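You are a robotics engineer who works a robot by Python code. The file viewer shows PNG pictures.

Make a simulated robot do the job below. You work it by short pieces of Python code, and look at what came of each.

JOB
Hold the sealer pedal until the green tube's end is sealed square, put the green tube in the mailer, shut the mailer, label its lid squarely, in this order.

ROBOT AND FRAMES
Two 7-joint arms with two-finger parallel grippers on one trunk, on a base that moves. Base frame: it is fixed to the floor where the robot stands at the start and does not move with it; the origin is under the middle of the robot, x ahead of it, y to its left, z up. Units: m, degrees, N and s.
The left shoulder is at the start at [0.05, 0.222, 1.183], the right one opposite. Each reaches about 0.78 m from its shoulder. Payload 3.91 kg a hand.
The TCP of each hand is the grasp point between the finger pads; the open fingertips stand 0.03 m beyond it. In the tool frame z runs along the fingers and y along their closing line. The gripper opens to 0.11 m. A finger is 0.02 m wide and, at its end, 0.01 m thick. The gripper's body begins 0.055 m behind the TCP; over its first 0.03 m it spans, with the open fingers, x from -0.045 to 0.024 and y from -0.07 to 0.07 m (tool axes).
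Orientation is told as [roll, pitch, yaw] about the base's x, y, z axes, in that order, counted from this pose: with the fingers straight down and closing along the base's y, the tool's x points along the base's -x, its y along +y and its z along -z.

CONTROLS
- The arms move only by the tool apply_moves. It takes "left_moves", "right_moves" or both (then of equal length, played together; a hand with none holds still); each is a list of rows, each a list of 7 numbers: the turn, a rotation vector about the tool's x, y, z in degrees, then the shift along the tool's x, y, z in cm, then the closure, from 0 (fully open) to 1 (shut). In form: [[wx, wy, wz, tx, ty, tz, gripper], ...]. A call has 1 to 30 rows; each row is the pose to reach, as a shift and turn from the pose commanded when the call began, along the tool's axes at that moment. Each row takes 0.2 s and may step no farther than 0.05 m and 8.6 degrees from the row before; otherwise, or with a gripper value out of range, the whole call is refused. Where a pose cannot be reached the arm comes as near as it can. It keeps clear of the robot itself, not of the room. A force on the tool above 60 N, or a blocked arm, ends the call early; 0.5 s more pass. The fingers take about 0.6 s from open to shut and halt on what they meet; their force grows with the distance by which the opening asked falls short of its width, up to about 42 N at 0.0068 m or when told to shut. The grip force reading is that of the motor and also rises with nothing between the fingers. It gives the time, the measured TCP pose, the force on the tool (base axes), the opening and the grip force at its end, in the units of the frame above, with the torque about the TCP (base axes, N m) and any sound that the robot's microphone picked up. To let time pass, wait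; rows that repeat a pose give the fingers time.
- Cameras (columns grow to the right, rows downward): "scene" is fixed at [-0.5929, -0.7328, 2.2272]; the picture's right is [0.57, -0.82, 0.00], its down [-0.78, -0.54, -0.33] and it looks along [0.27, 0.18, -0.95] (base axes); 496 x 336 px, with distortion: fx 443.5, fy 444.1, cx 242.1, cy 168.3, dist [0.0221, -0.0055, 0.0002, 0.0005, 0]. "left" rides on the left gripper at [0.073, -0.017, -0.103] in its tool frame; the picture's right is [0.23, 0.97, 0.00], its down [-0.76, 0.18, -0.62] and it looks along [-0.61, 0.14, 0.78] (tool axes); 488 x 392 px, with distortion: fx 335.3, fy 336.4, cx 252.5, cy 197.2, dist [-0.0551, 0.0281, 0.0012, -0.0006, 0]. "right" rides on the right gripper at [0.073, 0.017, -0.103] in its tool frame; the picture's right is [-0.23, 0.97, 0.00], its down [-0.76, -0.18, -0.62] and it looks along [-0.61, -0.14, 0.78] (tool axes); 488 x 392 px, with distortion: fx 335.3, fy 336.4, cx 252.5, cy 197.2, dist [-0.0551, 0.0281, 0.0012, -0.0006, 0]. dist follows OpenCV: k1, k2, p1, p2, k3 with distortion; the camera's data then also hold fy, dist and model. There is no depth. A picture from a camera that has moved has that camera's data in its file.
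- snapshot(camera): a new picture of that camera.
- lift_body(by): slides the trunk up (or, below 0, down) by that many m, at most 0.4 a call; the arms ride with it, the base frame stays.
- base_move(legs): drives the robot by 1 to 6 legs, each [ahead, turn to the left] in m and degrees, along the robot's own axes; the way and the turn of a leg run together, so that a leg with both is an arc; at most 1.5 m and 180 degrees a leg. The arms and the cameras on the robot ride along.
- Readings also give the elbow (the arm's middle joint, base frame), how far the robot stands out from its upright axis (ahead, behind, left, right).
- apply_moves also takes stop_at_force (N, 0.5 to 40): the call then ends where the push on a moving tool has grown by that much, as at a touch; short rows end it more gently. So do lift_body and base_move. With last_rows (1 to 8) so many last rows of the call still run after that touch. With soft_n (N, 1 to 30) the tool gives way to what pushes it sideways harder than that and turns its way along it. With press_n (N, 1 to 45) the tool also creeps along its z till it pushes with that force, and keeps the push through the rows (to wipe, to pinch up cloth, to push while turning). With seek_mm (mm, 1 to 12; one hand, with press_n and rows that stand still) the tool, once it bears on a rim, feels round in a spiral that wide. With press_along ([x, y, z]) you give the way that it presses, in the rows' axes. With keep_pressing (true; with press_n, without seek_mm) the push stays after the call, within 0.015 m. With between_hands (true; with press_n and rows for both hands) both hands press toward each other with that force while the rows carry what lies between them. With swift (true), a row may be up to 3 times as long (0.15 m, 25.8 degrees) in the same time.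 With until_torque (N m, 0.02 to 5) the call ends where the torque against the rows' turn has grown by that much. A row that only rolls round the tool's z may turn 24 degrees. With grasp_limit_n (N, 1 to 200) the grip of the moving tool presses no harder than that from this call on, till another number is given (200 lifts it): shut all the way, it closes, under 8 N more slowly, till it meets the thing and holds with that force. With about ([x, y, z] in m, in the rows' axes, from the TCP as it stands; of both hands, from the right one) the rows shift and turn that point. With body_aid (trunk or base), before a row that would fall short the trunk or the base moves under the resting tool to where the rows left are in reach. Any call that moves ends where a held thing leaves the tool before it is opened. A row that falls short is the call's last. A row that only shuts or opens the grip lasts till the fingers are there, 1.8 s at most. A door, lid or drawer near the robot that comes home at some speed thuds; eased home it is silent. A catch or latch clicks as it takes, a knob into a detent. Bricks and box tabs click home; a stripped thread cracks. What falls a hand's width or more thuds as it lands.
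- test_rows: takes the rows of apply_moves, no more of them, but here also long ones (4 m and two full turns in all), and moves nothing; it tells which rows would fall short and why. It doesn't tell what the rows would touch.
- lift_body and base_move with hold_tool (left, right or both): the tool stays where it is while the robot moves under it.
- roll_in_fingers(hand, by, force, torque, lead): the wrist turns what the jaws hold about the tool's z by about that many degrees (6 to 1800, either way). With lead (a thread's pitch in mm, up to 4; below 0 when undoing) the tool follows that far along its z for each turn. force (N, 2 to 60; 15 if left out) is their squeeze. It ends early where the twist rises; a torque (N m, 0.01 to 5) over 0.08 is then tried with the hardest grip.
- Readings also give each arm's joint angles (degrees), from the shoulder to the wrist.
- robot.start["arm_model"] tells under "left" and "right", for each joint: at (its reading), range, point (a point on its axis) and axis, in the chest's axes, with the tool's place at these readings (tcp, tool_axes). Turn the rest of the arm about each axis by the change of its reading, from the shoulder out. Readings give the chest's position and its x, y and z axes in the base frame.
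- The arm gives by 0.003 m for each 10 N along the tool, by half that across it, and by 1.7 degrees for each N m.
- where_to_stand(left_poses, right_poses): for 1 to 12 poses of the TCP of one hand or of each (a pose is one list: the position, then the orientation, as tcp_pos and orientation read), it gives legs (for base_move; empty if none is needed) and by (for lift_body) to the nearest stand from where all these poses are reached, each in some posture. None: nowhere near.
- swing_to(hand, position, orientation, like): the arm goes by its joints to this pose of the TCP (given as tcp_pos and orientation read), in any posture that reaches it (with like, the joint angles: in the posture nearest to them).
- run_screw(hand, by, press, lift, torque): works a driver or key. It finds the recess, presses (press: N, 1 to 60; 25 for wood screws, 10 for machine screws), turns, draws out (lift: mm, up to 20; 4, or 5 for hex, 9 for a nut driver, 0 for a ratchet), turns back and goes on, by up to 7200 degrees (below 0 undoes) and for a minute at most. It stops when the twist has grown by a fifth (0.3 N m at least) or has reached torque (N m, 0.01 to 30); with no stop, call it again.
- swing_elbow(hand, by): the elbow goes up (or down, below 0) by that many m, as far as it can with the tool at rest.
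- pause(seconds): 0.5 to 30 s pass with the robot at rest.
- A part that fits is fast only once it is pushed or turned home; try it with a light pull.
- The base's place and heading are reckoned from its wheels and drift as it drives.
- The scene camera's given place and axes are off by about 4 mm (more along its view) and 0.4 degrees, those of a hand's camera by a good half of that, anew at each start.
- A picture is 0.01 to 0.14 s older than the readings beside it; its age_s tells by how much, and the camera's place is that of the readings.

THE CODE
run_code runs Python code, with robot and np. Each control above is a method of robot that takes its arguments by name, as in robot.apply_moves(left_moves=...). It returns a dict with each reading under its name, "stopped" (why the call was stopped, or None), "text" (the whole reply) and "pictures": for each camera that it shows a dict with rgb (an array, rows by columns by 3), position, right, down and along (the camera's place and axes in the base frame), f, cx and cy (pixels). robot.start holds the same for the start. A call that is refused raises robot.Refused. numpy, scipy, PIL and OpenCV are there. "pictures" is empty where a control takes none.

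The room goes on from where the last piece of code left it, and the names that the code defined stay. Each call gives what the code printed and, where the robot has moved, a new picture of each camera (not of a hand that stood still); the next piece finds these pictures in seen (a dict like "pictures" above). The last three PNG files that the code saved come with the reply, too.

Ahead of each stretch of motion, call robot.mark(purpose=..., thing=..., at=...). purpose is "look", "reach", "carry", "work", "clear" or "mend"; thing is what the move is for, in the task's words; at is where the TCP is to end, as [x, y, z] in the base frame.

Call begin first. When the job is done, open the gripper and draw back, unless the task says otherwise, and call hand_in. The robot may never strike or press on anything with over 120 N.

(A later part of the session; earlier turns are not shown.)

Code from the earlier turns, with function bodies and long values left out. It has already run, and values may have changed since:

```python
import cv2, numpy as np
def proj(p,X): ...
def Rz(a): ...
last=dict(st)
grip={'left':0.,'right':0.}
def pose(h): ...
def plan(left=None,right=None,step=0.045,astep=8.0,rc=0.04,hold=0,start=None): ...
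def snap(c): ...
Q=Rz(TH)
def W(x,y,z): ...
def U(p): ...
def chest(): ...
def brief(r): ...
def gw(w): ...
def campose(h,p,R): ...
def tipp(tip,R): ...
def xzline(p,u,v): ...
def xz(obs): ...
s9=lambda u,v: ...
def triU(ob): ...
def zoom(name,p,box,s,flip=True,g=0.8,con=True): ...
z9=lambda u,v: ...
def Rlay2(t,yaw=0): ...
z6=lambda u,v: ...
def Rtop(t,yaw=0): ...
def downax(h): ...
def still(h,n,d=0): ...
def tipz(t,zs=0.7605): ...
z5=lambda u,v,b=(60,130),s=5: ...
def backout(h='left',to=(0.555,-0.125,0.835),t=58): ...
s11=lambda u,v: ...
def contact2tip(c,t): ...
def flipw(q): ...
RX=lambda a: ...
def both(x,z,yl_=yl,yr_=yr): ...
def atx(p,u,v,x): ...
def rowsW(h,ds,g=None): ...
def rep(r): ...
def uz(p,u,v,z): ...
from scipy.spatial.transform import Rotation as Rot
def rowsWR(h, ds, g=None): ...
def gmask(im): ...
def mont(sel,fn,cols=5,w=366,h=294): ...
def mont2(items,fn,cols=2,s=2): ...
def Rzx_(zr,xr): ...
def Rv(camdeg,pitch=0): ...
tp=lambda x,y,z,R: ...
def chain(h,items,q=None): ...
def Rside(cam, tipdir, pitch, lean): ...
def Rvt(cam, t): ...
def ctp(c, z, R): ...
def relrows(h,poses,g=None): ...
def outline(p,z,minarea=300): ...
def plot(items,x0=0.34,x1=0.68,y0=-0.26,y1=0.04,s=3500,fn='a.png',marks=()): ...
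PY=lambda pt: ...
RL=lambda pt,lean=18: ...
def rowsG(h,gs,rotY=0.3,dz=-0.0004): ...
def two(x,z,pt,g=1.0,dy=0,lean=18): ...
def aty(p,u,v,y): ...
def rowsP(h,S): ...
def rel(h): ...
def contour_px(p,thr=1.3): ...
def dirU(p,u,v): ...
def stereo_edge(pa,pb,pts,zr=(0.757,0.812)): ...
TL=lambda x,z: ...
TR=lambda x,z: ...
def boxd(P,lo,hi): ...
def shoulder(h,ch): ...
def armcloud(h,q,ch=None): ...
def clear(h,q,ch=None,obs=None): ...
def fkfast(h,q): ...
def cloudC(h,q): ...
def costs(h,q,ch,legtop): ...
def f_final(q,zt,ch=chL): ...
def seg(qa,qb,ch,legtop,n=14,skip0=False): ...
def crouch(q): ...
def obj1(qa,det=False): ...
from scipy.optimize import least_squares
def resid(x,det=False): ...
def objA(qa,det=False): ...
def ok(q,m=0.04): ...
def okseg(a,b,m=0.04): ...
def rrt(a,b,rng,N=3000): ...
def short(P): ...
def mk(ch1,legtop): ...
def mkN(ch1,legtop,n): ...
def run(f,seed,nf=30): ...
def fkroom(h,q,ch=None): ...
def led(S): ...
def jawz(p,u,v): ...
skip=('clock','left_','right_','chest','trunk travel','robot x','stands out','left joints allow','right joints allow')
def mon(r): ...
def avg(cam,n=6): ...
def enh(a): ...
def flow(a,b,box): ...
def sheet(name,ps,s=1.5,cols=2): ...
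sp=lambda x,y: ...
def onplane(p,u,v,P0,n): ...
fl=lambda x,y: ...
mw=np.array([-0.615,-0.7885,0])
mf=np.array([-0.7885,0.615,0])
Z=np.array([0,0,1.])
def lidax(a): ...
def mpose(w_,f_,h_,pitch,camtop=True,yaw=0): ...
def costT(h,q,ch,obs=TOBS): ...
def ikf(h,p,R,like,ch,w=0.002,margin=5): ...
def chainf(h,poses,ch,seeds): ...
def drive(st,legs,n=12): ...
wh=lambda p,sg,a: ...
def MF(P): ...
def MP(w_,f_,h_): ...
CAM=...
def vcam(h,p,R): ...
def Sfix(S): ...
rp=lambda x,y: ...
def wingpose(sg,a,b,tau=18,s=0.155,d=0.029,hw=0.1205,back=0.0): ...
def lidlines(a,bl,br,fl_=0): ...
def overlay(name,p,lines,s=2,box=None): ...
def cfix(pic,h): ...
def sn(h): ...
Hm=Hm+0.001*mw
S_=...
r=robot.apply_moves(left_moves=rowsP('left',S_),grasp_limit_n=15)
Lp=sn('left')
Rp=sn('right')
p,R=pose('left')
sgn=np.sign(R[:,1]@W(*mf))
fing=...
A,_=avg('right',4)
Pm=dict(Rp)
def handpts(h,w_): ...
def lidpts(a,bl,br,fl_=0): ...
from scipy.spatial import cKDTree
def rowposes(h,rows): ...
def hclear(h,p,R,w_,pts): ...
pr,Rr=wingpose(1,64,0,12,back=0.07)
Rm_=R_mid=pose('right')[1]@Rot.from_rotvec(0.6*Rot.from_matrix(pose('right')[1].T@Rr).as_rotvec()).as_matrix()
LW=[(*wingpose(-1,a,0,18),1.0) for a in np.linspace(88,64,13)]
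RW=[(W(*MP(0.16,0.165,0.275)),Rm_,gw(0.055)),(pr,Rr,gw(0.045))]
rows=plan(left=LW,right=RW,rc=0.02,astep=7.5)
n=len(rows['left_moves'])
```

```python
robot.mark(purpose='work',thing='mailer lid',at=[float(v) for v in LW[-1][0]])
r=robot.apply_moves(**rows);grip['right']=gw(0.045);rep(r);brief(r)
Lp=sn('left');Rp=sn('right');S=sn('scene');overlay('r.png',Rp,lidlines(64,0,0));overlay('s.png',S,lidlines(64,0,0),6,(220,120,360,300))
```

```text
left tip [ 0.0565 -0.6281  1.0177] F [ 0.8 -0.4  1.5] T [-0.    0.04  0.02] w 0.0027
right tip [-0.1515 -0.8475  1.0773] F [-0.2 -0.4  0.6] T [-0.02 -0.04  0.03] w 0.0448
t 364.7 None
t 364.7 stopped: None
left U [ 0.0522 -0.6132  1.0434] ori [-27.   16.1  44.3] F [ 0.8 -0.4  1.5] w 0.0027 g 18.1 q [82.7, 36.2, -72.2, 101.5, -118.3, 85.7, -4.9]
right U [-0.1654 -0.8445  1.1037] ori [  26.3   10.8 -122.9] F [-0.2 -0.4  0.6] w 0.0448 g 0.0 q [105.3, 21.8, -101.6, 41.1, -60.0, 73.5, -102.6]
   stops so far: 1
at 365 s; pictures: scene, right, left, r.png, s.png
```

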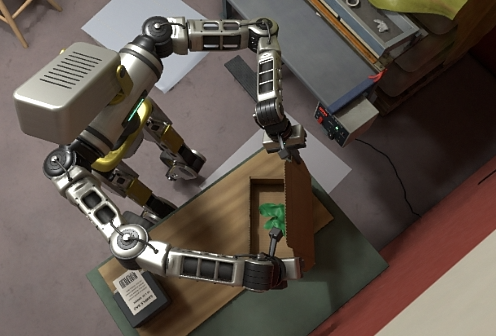

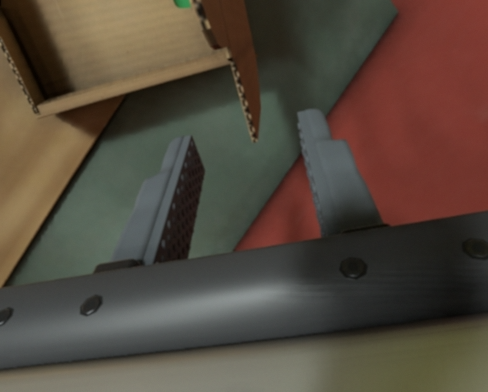

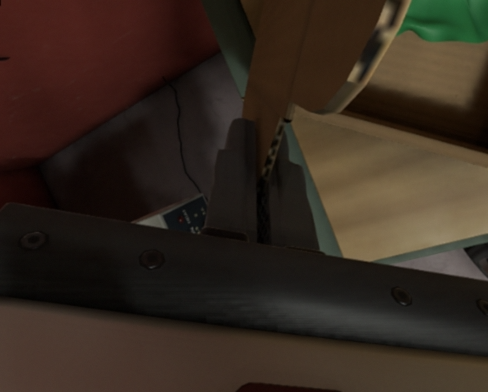

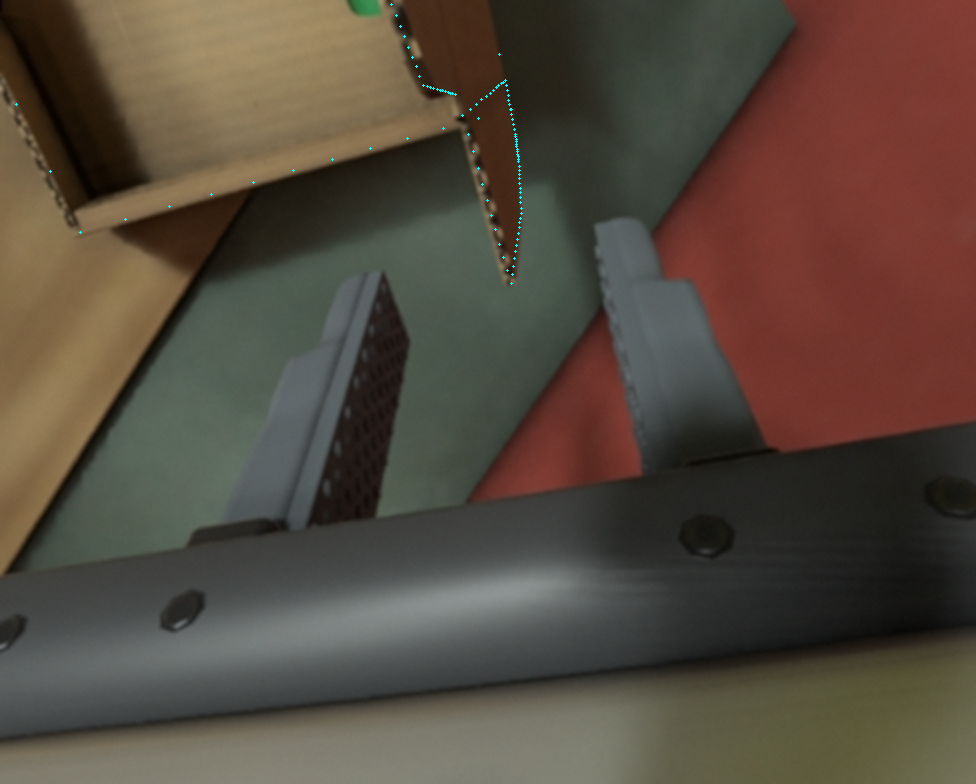

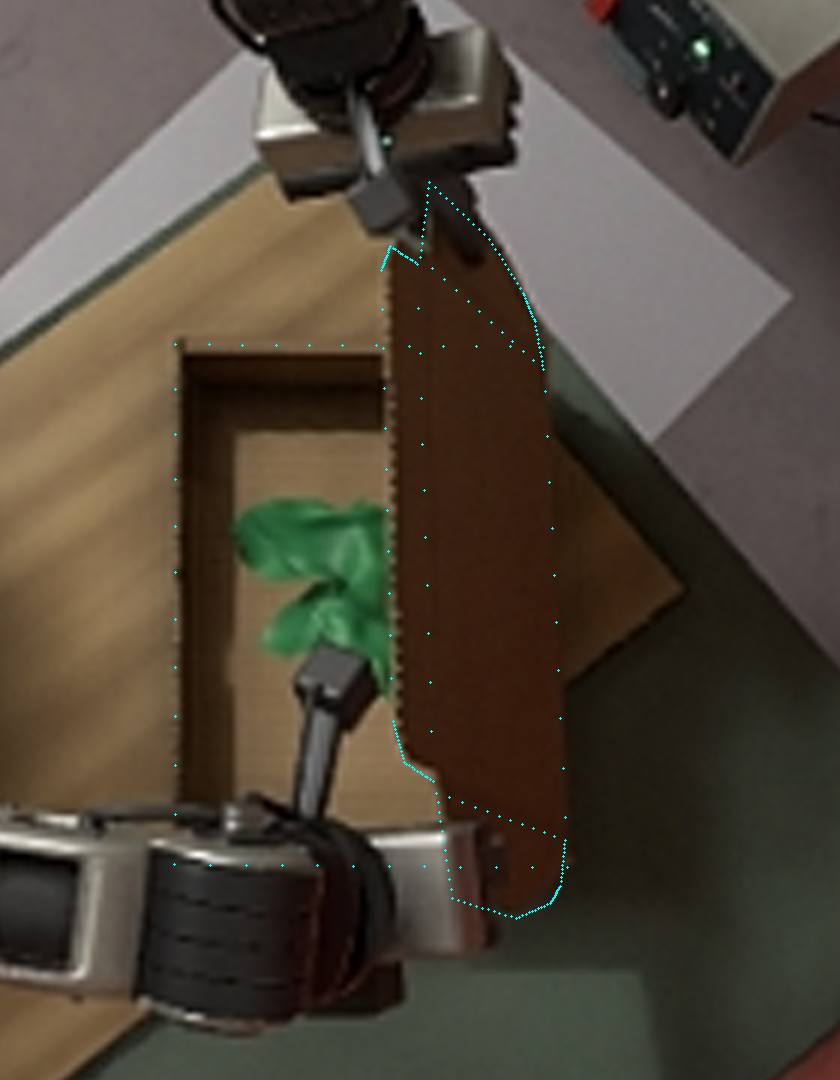

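```python
robot.mark(purpose='reach',thing='mailer lid, far wing',at=[float(v) for v in wingpose(1,64,0,12)[0]])
S_=[(*wingpose(1,64,0,12,back=bk),g) for bk,g in[(0.052,gw(0.035)),(0.034,gw(0.025)),(0.017,gw(0.018)),(0.005,gw(0.014)),(0,gw(0.012)),(0,1.0)]]
rr=rowsP('right',S_);print(robot.test_rows(right_moves=rr)['text'])
r=robot.apply_moves(right_moves=rr,grasp_limit_n=15);grip['right']=1.0;rep(r);print(r['right_grasp_force'],r['right_joint angles'])
for h,sg,tau in(('left',-1,18),('right',1,12)):
    p,R=pose(h);pm,Rm=wingpose(sg,64,0,tau);print(h,(U(p)-U(pm)).round(4),np.degrees(Rot.from_matrix(Rm.T@R).as_rotvec()).round(2))
AB=[(65,8),(66,16),(67,24),(68,31),(69,38),(70,45),(71,52),(71.5,59),(72,66),(72,73),(71,80),(70,87),(68,93),(65,97)]
def both(AB): return dict(left_moves=rowsP('left',[(*wingpose(-1,a,b,18),1.0) for a,b in AB]),right_moves=rowsP('right',[(*wingpose(1,a,b,12),1.0) for a,b in AB]))
print(robot.test_rows(**both(AB+[(61,98),(56,98),(51,98),(46,97),(41,96),(36,95)]))['text'])
Rp=sn('right');overlay('r.png',Rp,lidlines(64,0,0))
```

```text
every row is in reach
left tip [ 0.0561 -0.628   1.0176] F [-1.2 -0.7  1.5] T [-0.    0.04 -0.04] w 0.0027
right tip [-0.1176 -0.8511  1.018 ] F [ 0.6 -0.2 -0.1] T [-0.01 -0.01 -0.04] w 0.0024
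t 367.7 None
42.1 [98.1, 15.6, -101.2, 34.3, -60.9, 68.5, -105.1]
left [ 0.0002  0.0009 -0.    ] [-0.08 -0.14 -0.21]
right [0.0006 0.0015 0.0011] [0.01 0.22 0.08]
every row is in reach
at 368 s; pictures: scene, right, r.png
```

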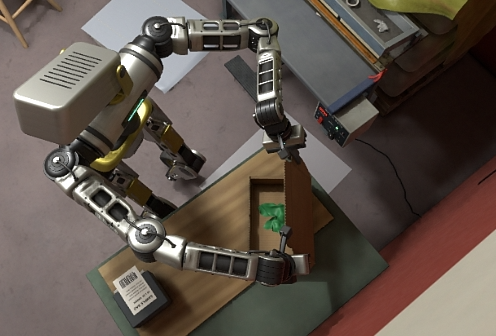

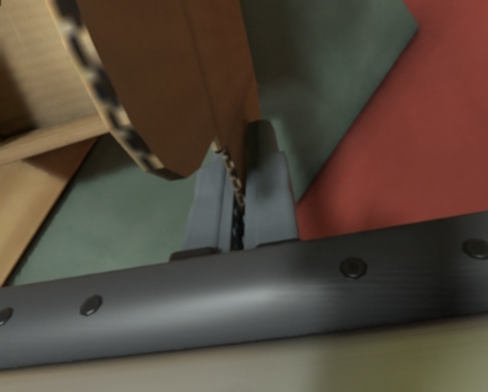

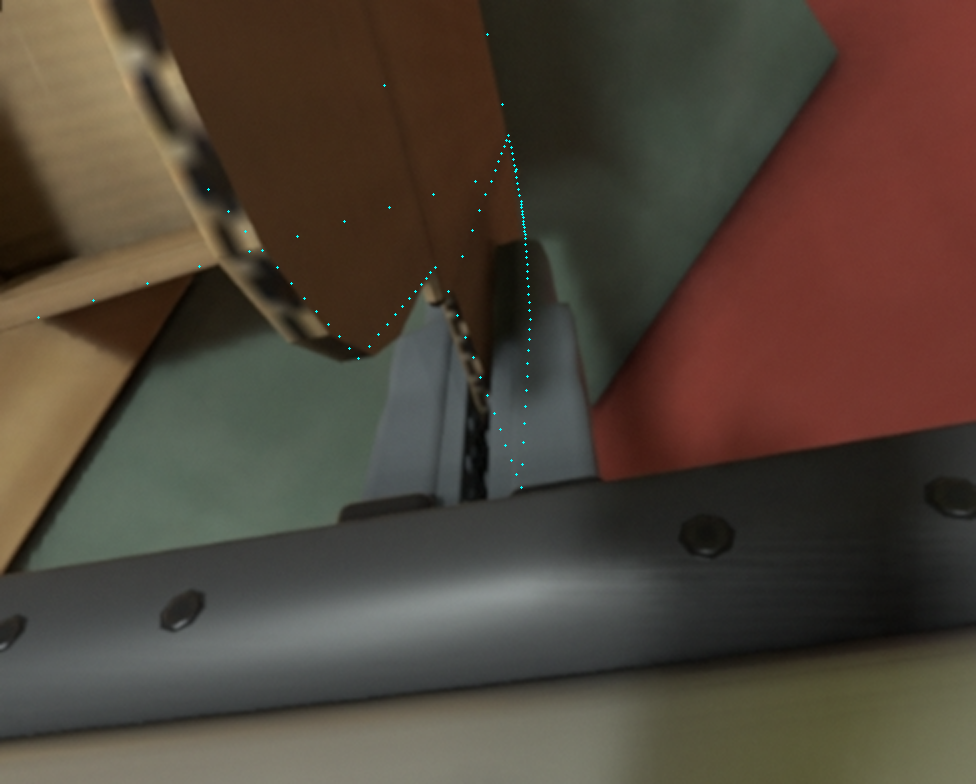

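```python
robot.mark(purpose='work',thing='mailer lid wings',at=[float(v) for v in wingpose(1,65,97,12)[0]])
def FM(r,h): F=U(np.array(r[h+'_ft_force']));return np.array([F@mw,F@mf,F[2]]).round(1)
r=robot.apply_moves(**both(AB[:7]));rep(r);print(FM(r,'left'),FM(r,'right'),r['left_grasp_force'],r['right_grasp_force'])
if max(np.linalg.norm(FM(r,'left')),np.linalg.norm(FM(r,'right')))<10 and r['stopped'] is None:
    r=robot.apply_moves(**both(AB[7:]));rep(r);print(FM(r,'left'),FM(r,'right'),[l for l in r['text'].split('\n') if not l.startswith(skip)]);st=AB[-1]
else: st=AB[6]
Lp=sn('left');Rp=sn('right');S=sn('scene');LL_=lidlines(st[0],st[1],st[1]);overlay('r.png',Rp,LL_);overlay('l.png',Lp,LL_);overlay('s.png',S,LL_,6,(220,120,360,300))
```

```text
left tip [ 0.0516 -0.6355  1.0182] F [-0.7 -1.7  0.6] T [ 0.03  0.04 -0.22] w 0.0025
right tip [-0.1142 -0.8456  1.0165] F [2.3 1.5 2.8] T [-0.13 -0.11  0.23] w 0.0023
t 369.7 None
[ 1.8 -0.5  0.6] [-2.5 -0.9  2.8] 16.6 17.0
left tip [ 0.0307 -0.6354  1.0096] F [1.4 2.8 0.4] T [-0.05  0.09 -0.03] w 0.0025
right tip [-0.1185 -0.823   1.0093] F [-1.4 -5.2  4.6] T [-0.13 -0.27  0.05] w 0.0023
t 371.5 None
[-3.1  0.6  0.4] [ 4.9 -2.1  4.6] ['stops so far: 1']
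at 371 s; pictures: scene, right, left, r.png, l.png, s.png
```

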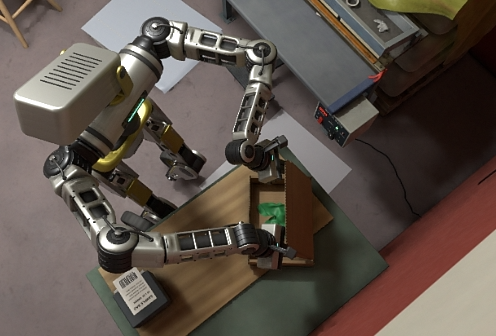

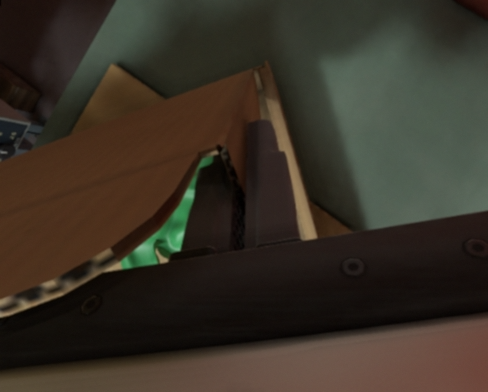

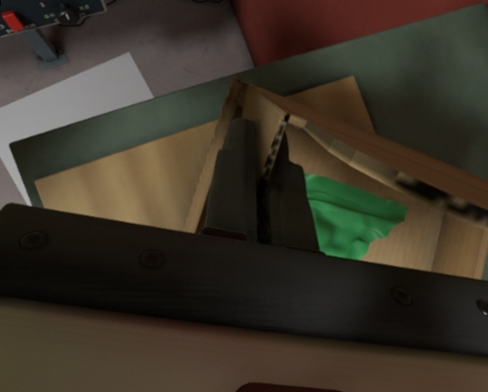

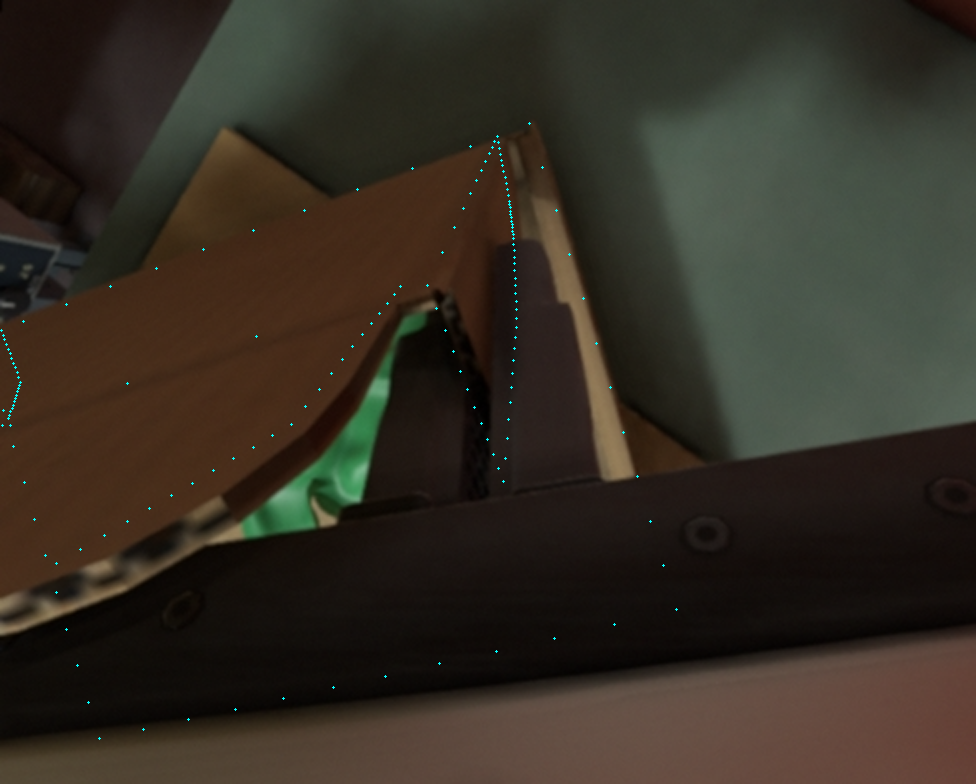

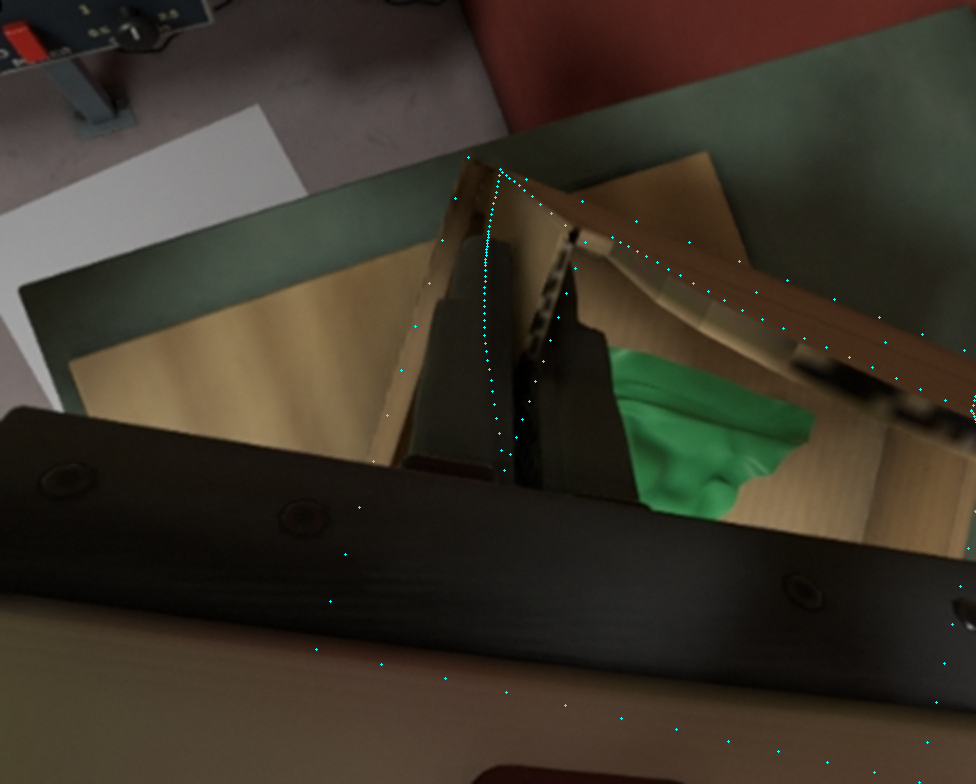

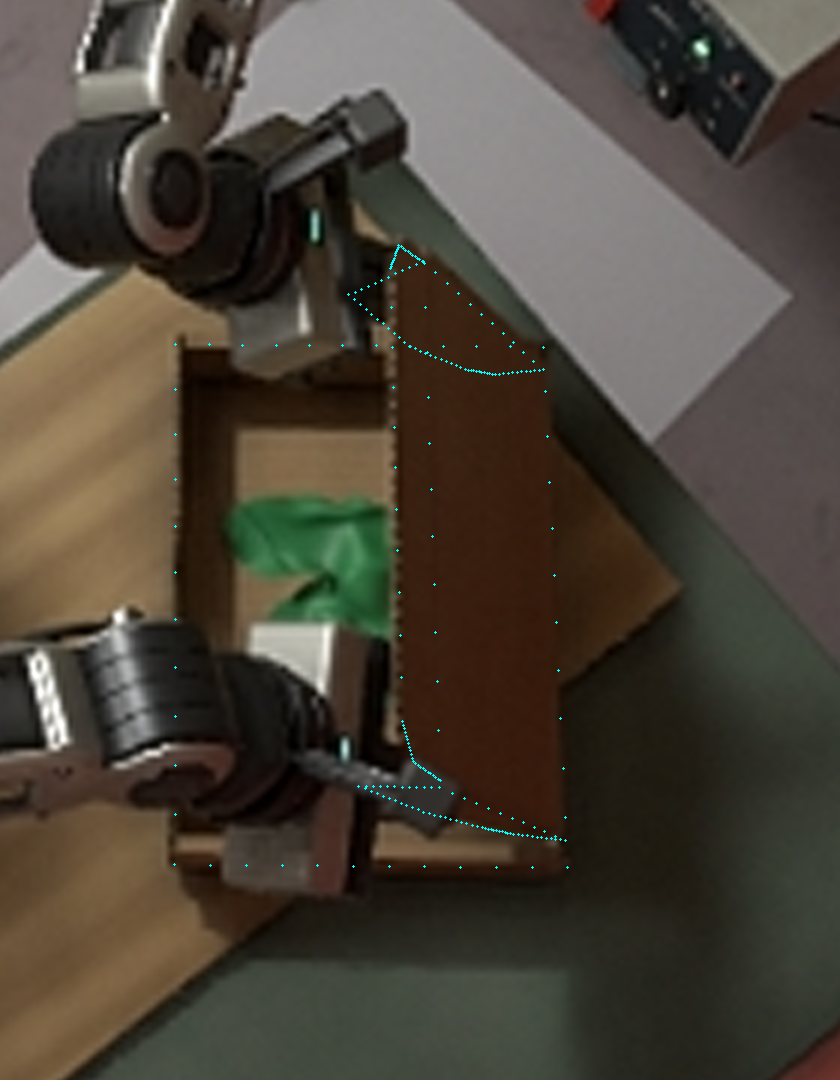

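```python
AB2=[(61,98),(56,98),(51,98),(46,97),(41,96),(36.5,94),(33,92)]
rows=both(AB2);t=robot.test_rows(**rows)['text'];print(t);assert 'short' not in t
robot.mark(purpose='work',thing='mailer lid',at=[float(v) for v in wingpose(1,33,92,12)[0]])
r=robot.apply_moves(**rows);rep(r);brief(r);print(FM(r,'left'),FM(r,'right'))
Lp=sn('left');Rp=sn('right');S=sn('scene');LL_=lidlines(33,92,92);overlay('r.png',Rp,LL_);overlay('l.png',Lp,LL_);overlay('s.png',S,LL_,6,(200,120,360,300))
```

```text
every row is in reach
left tip [-0.0049 -0.6065  0.9587] F [4.  7.6 0.8] T [-0.35 -0.07  0.01] w 0.0025
right tip [-0.1555 -0.7954  0.9555] F [-4.2 -9.2  4.8] T [-0.06 -0.13 -0.11] w 0.0023
t 373.3 None
t 373.3 stopped: None
left U [-0.0281 -0.5891  0.9665] ori [  8.1  74.8 151.4] F [4.  7.6 0.8] w 0.0025 g 16.6 q [99.4, -1.2, -127.5, 103.8, -140.6, 108.7, 142.8]
right U [-0.1773 -0.7778  0.9662] ori [ -5.8  68.9 134.9] F [-4.2 -9.2  4.8] w 0.0023 g 17.3 q [65.6, 50.7, -81.7, 101.4, -164.6, 27.1, 65.8]
   stops so far: 1
[-8.4  1.5  0.8] [ 9.8 -2.4  4.8]
at 373 s; pictures: scene, right, left, r.png, l.png, s.png
```

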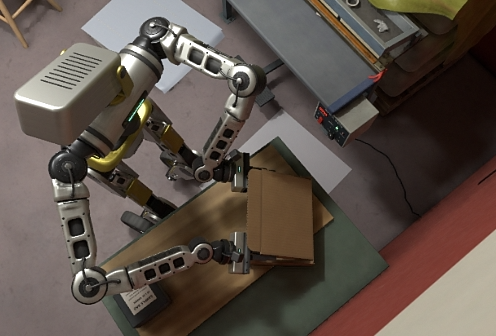

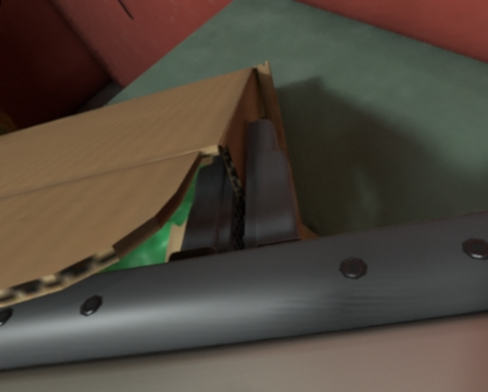

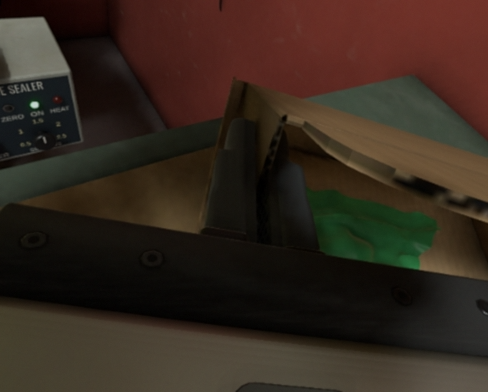

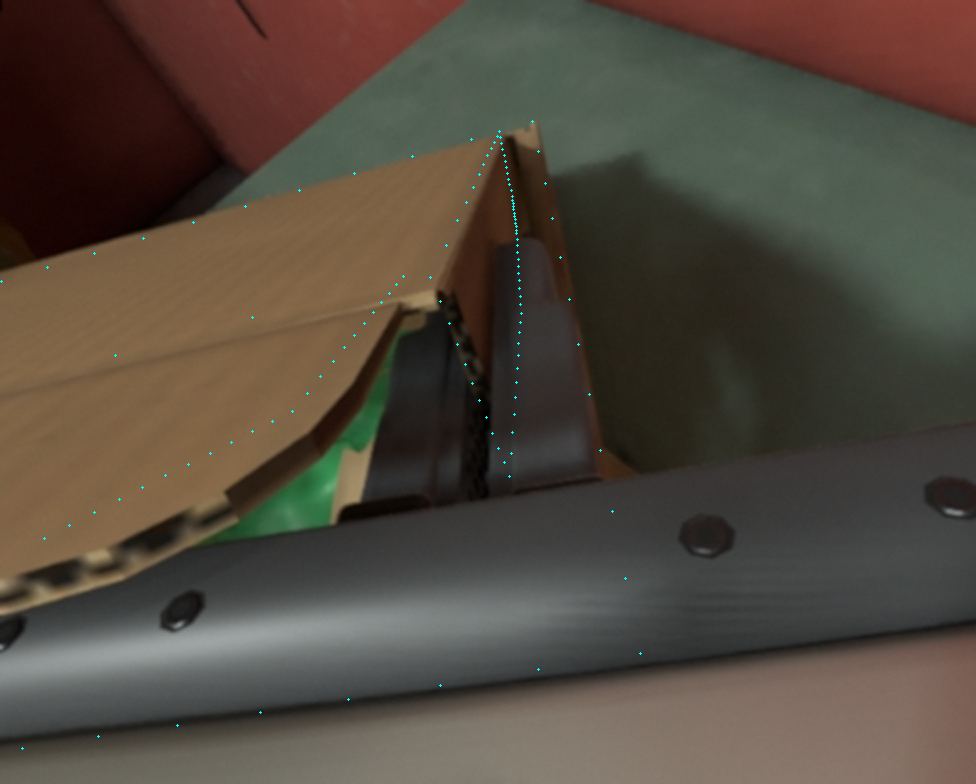

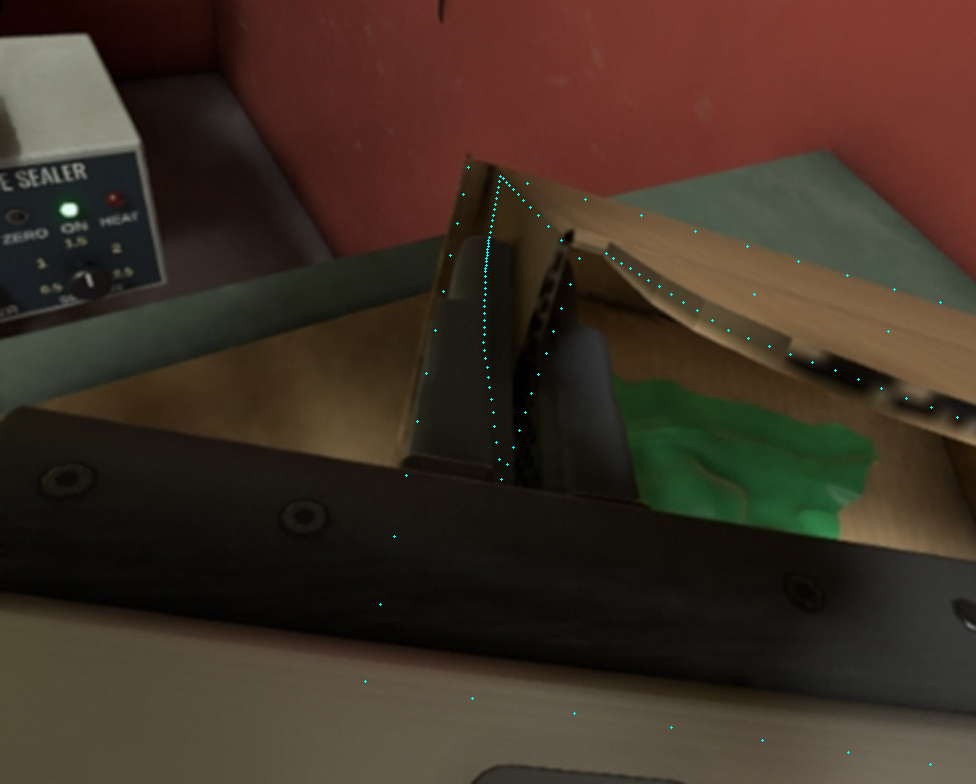

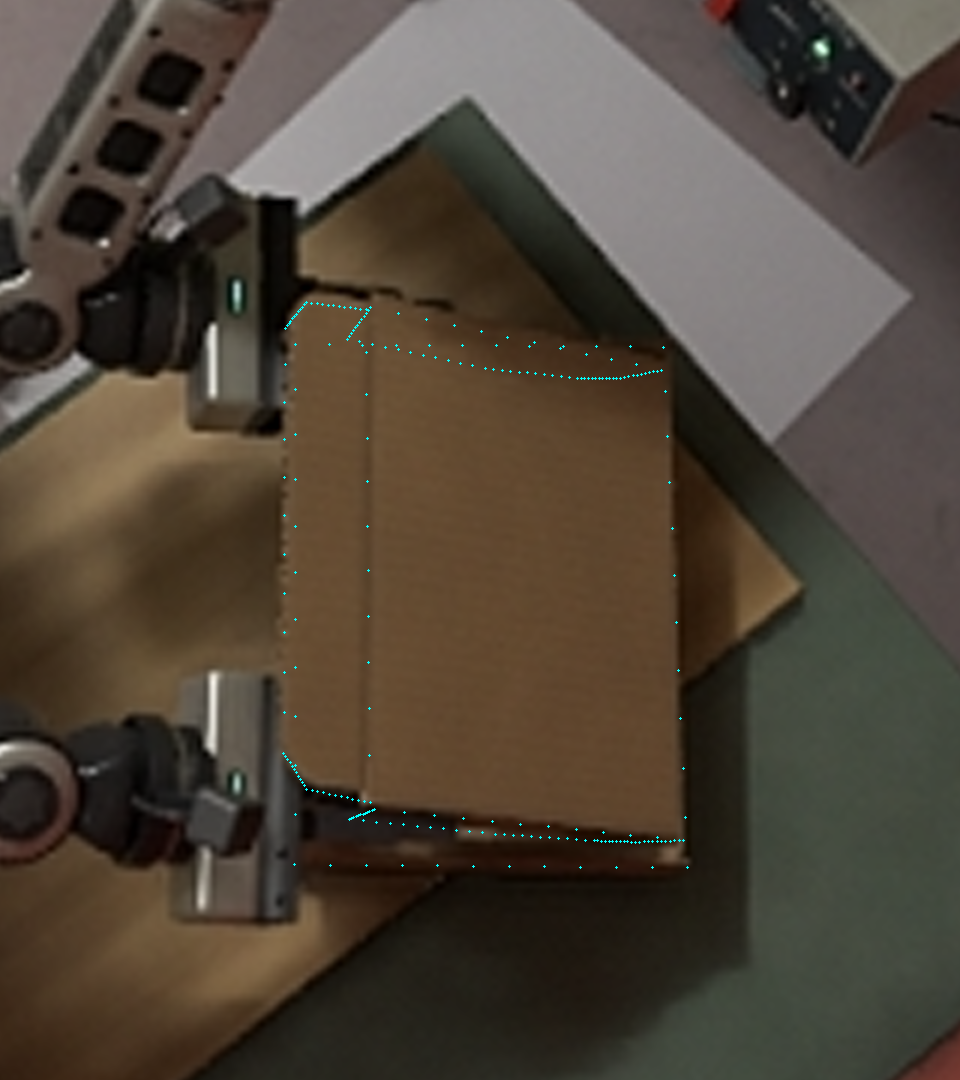

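```python
def sidepose(a,cam=1,s=0.135,tipw=-0.104,yaw=0,back=0,dep=0.0215):
    l,n=lidax(a);t=np.radians(yaw);z=mw*np.cos(t)-l*np.sin(t);x=cam*(l*np.cos(t)+mw*np.sin(t));R=Rzx_(z,x)
    return W(*(Hm+tipw*mw+s*l+dep*n-(0.03+back)*z)),R
chN=chest();ql=np.array(last['left_joint angles']);qr=np.array(last['right_joint angles'])
def slerp(Ra,Rb,t): return Ra@Rot.from_rotvec(t*Rot.from_matrix(Ra.T@Rb).as_rotvec()).as_matrix()
for cam in(1,-1):
  for yaw in (0,25):
    p0,R0_=wingpose(-1,33,92,18,back=0.07);p1,R1_=sidepose(33,cam,yaw=yaw,back=0.06);q=ql;o=[]
    for t in np.linspace(0,1,6):
        q,e=ikf('left',p0+(p1-p0)*t-W(*mw)*0.06*np.sin(np.pi*t),slerp(R0_,R1_,t),q,chN);o.append(round(e,1))
    q,e=ikf('left',*sidepose(33,cam,yaw=yaw),q,chN);q2,e2=ikf('left',*sidepose(21,cam,yaw=yaw),q,chN)
    print(cam,yaw,round(np.degrees(Rot.from_matrix(R0_.T@R1_).magnitude())),o,q.round(0),round(e,2),np.round(costT('left',q,chN),3),q2.round(0),round(e2,2))
def flappose(a,phi,w_=-0.085,d=0.036,pitch=30,off=0.0,yaw=0):
    l,n=lidax(a);f_=np.radians(phi);df=l*np.cos(f_)+n*np.sin(f_);no=l*np.sin(f_)-n*np.cos(f_)
    pt=np.radians(pitch);dd=-(Rz(yaw)@mf);z=dd*np.cos(pt)-Z*np.sin(pt);x=dd*np.sin(pt)+Z*np.cos(pt);R=Rzx_(z,x)
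    cs=[np.array([sx*0.008,sy*0.009,0.03]) for sx in(-1,1) for sy in(-1,1)];cs=[Q.T@R@c for c in cs];c=min(cs,key=lambda c:c@no);c=c-(c@mw)*mw
    return W(*(Hm+w_*mw+0.19*l+d*df+(0.0015+off)*no-c)),R
q=qr
for ph,pt in[(0,65),(30,60),(60,50),(90,38),(120,25),(140,20)]:
    q,e=ikf('right',*flappose(33,ph,pitch=pt),q,chN);print(ph,q.round(0),round(e,2),np.round(costT('right',q,chN),3))
```

```text
1 0 112 [np.float64(0.0), np.float64(1.6), np.float64(8.3), np.float64(16.2), np.float64(22.4), np.float64(0.0)] [  61.   53.  -90.  100. -145.  -23.  -26.] 0.0 [0.061 0.154] [  54.   51.  -86.   98. -148.  -24.  -39.] 0.0
1 25 101 [np.float64(0.0), np.float64(0.0), np.float64(3.7), np.float64(9.1), np.float64(12.8), np.float64(0.0)] [  29.   45.  -49.  119. -158.   27.  -29.] 0.0 [0.097 0.138] [  13.   35.  -36.  117. -159.   22.  -55.] 0.0
-1 0 130 [np.float64(0.0), np.float64(0.0), np.float64(1.3), np.float64(0.0), np.float64(0.0), np.float64(0.0)] [  60.   53.  -89.  100. -147.  -23.  155.] 0.0 [0.061 0.154] [  53.   51.  -85.   98. -150.  -23.  142.] 0.0
-1 25 115 [np.float64(0.0), np.float64(0.0), np.float64(0.9), np.float64(3.1), np.float64(0.0), np.float64(0.0)] [  23.   41.  -41.  119. -151.   29.  140.] 0.0 [0.097 0.129] [  13.   35.  -36.  117. -159.   22.  125.] 0.0
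0 [  93.   20.  -80.  104. -105.   86.   56.] 0.0 [0.184 0.097]
30 [  90.   23.  -81.  111. -112.   83.   60.] 0.0 [0.169 0.103]
60 [  86.   27.  -84.  119. -128.   78.   67.] 0.0 [0.146 0.109]
90 [  78.   30.  -89.  125. -151.   73.   74.] 0.0 [0.107 0.114]
120 [ 114.   12. -130.  123. -159.   61.  121.] 2.74 [0.145 0.075]
140 [ 125.   -7. -142.  120. -159.   63.  145.] 3.96 [0.134 0.024]
at 373 s; pictures: none, as the robot has not moved
```

```python
def traypts():
    P=[]
    for h_ in np.linspace(-0.05,0,6):
        P+=[MP(sg*w_,f_,h_) for sg in(-1,1) for w_ in(0.1235,0.1335) for f_ in np.linspace(0,0.192,30)]+[MP(w_,f_,h_) for f_ in(0,0.192) for w_ in np.linspace(-0.133,0.133,40)]
    return np.array(P)
def chk(h,rows,pts):
    o=[];zs=[]
    for p,R,w_ in rowposes(h,rows): o.append(round(float(hclear(h,p,R,w_,pts)),3));zs.append(((p+handpts(h,w_)@R.T))[:,2].min())
    print(h,o,'minz',round(min(zs),3))
pts=np.vstack([lidpts(32,89,92),traypts()])
p0,R0_=wingpose(-1,33,92,18,back=0.068);p1,R1_=sidepose(32,-1,yaw=12,back=0.045)
l_,n_=lidax(33)
way=[(*wingpose(-1,33,91,18,back=0.002),gw(0.014)),(*wingpose(-1,33,91,18,back=0.02),gw(0.018)),(p0,R0_,gw(0.02)),(p0+W(*(-0.055*mw)),slerp(R0_,R1_,0.2),gw(0.03)),(0.5*(p0+p1)+W(*(-0.07*mw+0.005*Z)),slerp(R0_,R1_,0.7),gw(0.06)),(p1,R1_,gw(0.066))]
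rows=plan(left=way,rc=0.012,step=0.025);print(len(rows['left_moves']),robot.test_rows(**rows)['text']);chk('left',rows['left_moves'],pts)
print([round(r[6],2) for r in rows['left_moves']],[np.round(r[3:6],1).tolist() for r in rows['left_moves'][:5]])
q=qr
for ph,pt in[(0,65),(30,60),(60,52),(90,44),(120,40),(140,38)]:
    q,e=ikf('right',*flappose(32,ph,pitch=pt,yaw=12),q,chN);print(ph,q.round(0),round(e,2),np.round(costT('right',q,chN),3))
```

```text
20 every row is in reach
left [0.008, 0.009, 0.008, 0.017, 0.018, 0.026, 0.032, 0.032, 0.033, 0.035, 0.037, 0.041, 0.046, 0.051, 0.049, 0.043, 0.038, 0.033, 0.027, 0.024] minz 0.899
[0.86, 0.83, 0.82, 0.8, 0.77, 0.74, 0.71, 0.68, 0.64, 0.61, 0.57, 0.54, 0.5, 0.47, 0.45, 0.44, 0.42, 0.41, 0.41, 0.4] [[-0.2, -0.0, -0.8], [-0.2, -0.0, -2.7], [-0.2, 0.0, -5.2], [-0.2, -1.0, -6.7], [-0.1, -2.7, -6.7]]
0 [  92.   23.  -79.  104. -102.   82.   42.] 0.0 [0.176 0.101]
30 [  89.   26.  -80.  111. -109.   78.   46.] 0.0 [0.16  0.108]
60 [  84.   30.  -81.  118. -121.   72.   50.] 0.0 [0.137 0.115]
90 [  77.   34.  -84.  122. -136.   65.   55.] 0.0 [0.106 0.121]
120 [  74.   33.  -84.  120. -142.   61.   55.] 0.0 [0.093 0.119]
140 [  73.   32.  -84.  118. -144.   59.   55.] 0.0 [0.09  0.117]
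at 373 s; pictures: scene
```

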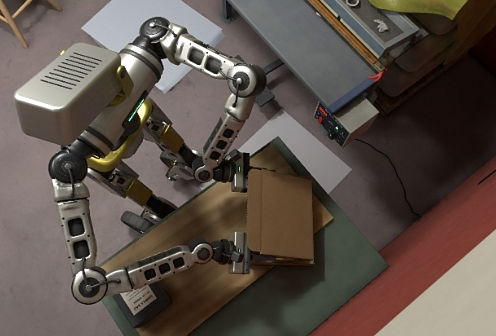

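```python
rl=[[0,0,0,0,0,-0.05,gw(0.012)],[0,0,0,-0.1,0,-0.25,gw(0.014)]]+rows['left_moves']
robot.mark(purpose='reach',thing='mailer lid, near side',at=[float(v) for v in sidepose(32,-1,yaw=12)[0]])
r=robot.apply_moves(left_moves=rl);grip['left']=gw(0.066);rep(r);brief(r);print(FM(r,'right'))
Lp=sn('left');Rp=sn('right');S=sn('scene');LL_=lidlines(32,90,92);overlay('l.png',Lp,LL_);overlay('s.png',S,LL_,6,(200,120,360,300))
```

```text
left tip [-0.0017 -0.5757  0.9609] F [0.8 0.2 0.8] T [-0.03  0.01  0.01] w 0.0651
right tip [-0.1525 -0.7906  0.9546] F [ 0.6 -0.8  3.1] T [-0.19 -0.09  0.05] w 0.0023
t 379.0 None
t 379.0 stopped: None
left U [ 0.0125 -0.5495  0.9645] ori [ 82.  -31.5 155.8] F [0.8 0.2 0.8] w 0.0651 g 0.0 q [43.9, 62.3, -70.4, 115.1, -133.0, -4.3, 136.6]
right U [-0.1745 -0.7733  0.9654] ori [ -4.7  68.9 136.8] F [ 0.6 -0.8  3.1] w 0.0023 g 15.6 q [65.7, 50.6, -82.3, 101.8, -165.0, 27.0, 65.7]
   stops so far: 1
[ 0.3 -0.9  3.1]
at 379 s; pictures: scene, right, left, l.png, s.png
```

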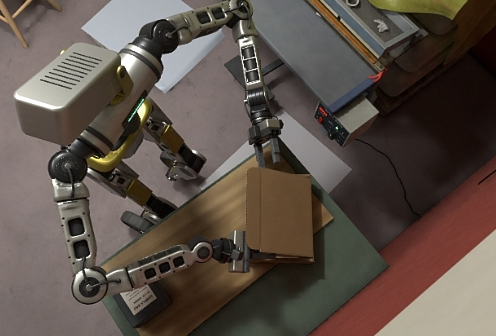

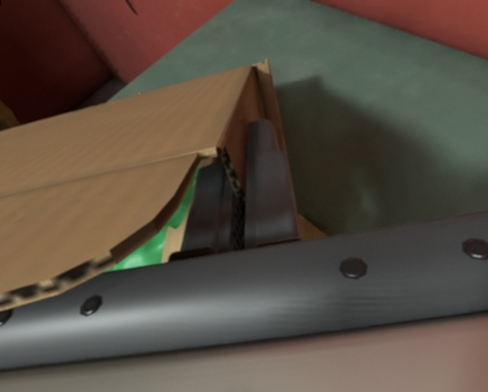

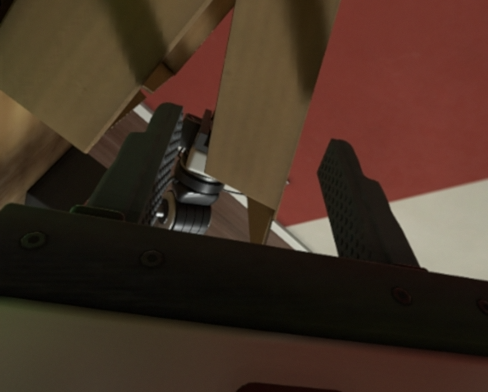

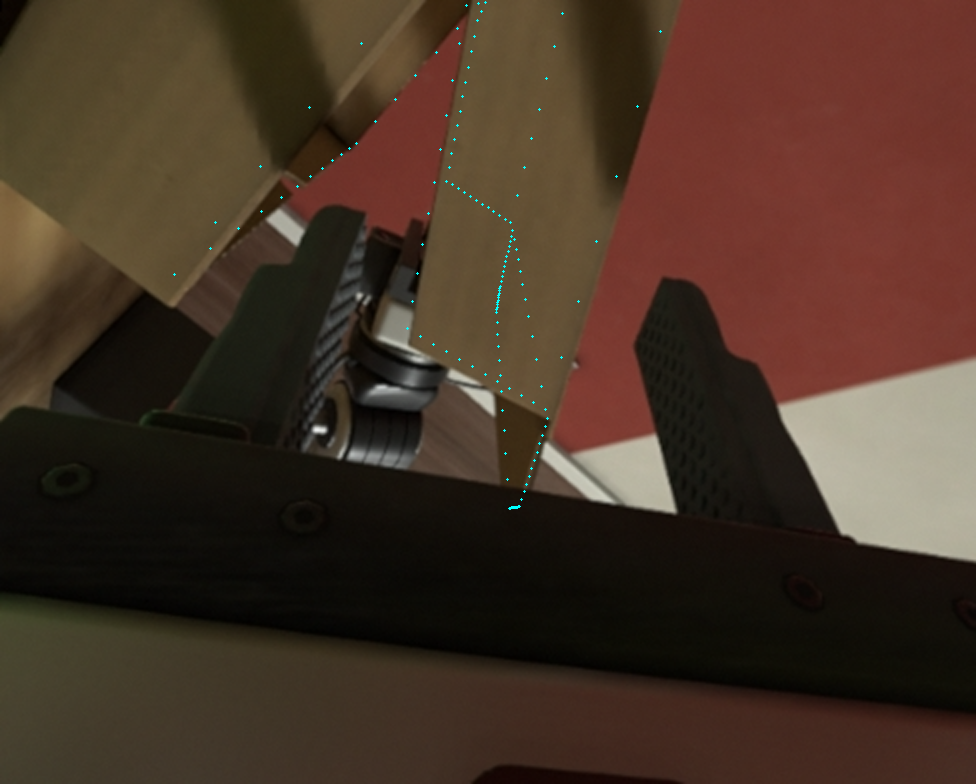

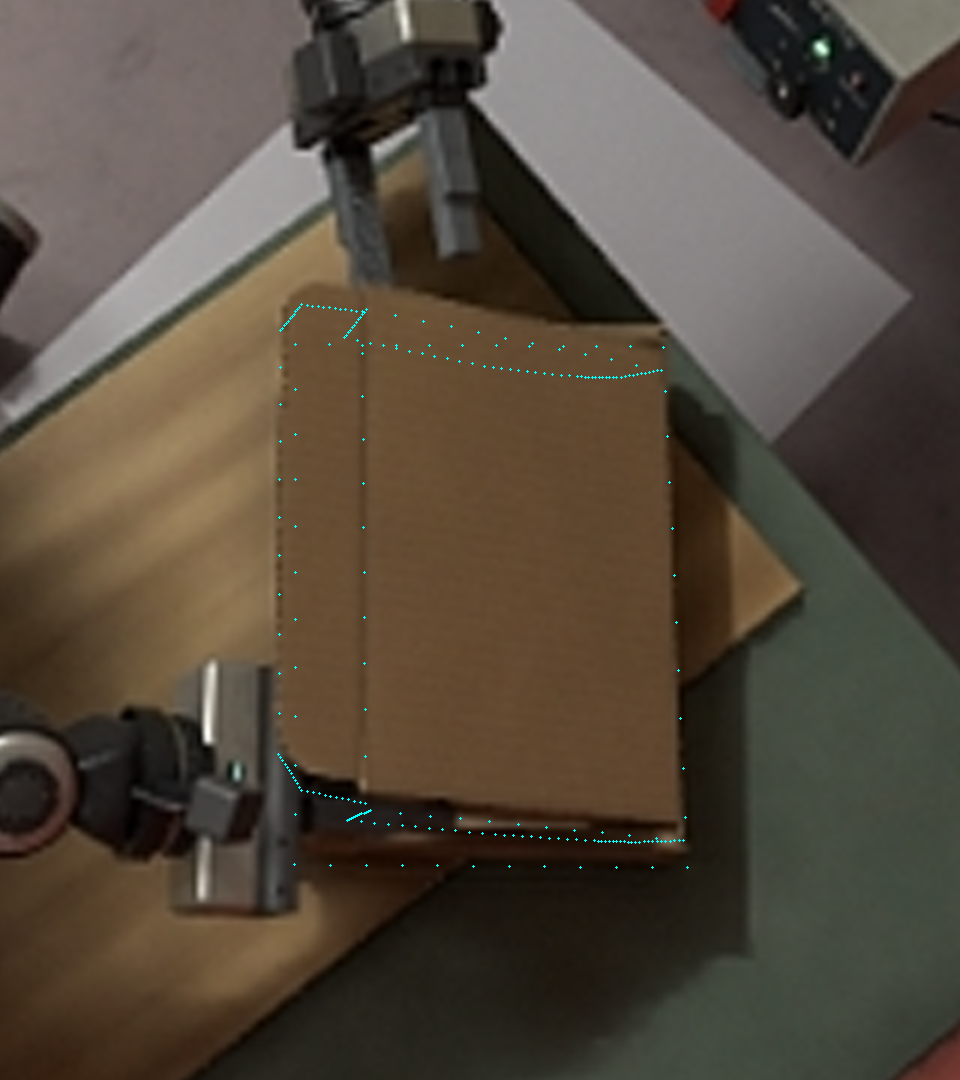

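```python
def setM(H,yaw):
    global Hm,mw,mf
    Hm=np.array(H,float);t=np.radians(yaw);mf=np.array([np.cos(t),np.sin(t),0]);mw=np.array([-np.sin(t),np.cos(t),0])
Hs,ys=Hm.copy(),np.degrees(np.arctan2(mf[1],mf[0]));print(Hs,ys,mw)
def wpt(sg,a,b,s,d):
    l,n=lidax(a);return Hm+sg*0.1205*mw+s*l+d*(sg*mw*np.cos(np.radians(b))+n*np.sin(np.radians(b)))
def fitM(obs,a0):
    def f(x):
        setM(Hs+np.array([x[0],x[1],0]),ys+x[2]);o=[]
        for pic,fn,uv,wt in obs:o+=list((proj(pic,W(*fn(x[3])))[0]-uv)*wt)
        return np.array(o)
    s=least_squares(f,[0,0,0,a0],x_scale=[.01,.01,1,1]);e=f(s.x);print('dw,df',round(s.x[:2]@mw[:2],4),round(s.x[:2]@mf[:2],4),'yaw',s.x[2].round(2),'a',s.x[3].round(2),e.round(1));return s.x
s6=lambda x,y:(200+x/6-0.5,120+y/6-0.5)
obs=[(Lp,lambda a:MP(-0.1335,0.192,0),(175/2,305/2),0.4),(Lp,lambda a:wpt(-1,a,88,0.17,0.045),(411/2,337/2),0.4),(Lp,lambda a:wpt(-1,a,88,0.186,0.002),(551/2,413/2),0.4),
 (S,lambda a:MP(0.1335,0,0),s6(686,846),2),(S,lambda a:MP(-0.1335,0,0),s6(665,325),2),(S,lambda a:wpt(1,a,90,0.19,0),s6(363,790),2),(Rp,lambda a:MP(0.1335,0,0),(268,60),1),(Rp,lambda a:wpt(1,a,90,0.19,0),(219,150),0.3)]
x=fitM(obs,32);aL=x[3]
LL_=lidlines(aL,88,92);overlay('l.png',Lp,LL_);overlay('r.png',Rp,LL_);overlay('s.png',S,LL_,6,(200,120,360,300))
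```

```text
[ 0.0133 -0.7736  0.904 ] 142.04712448946697 [-0.615  -0.7885  0.    ]
dw,df -0.0054 0.0008 yaw -0.11 a 32.07 [-2.6 -4.5 -1.5  0.6 -1.   1.3 -0.2  3.6 -0.9  4.1  0.3  2.1 -2.5 -0.4 -2.9 -0.4]
at 379 s; pictures: l.png, r.png, s.png
```

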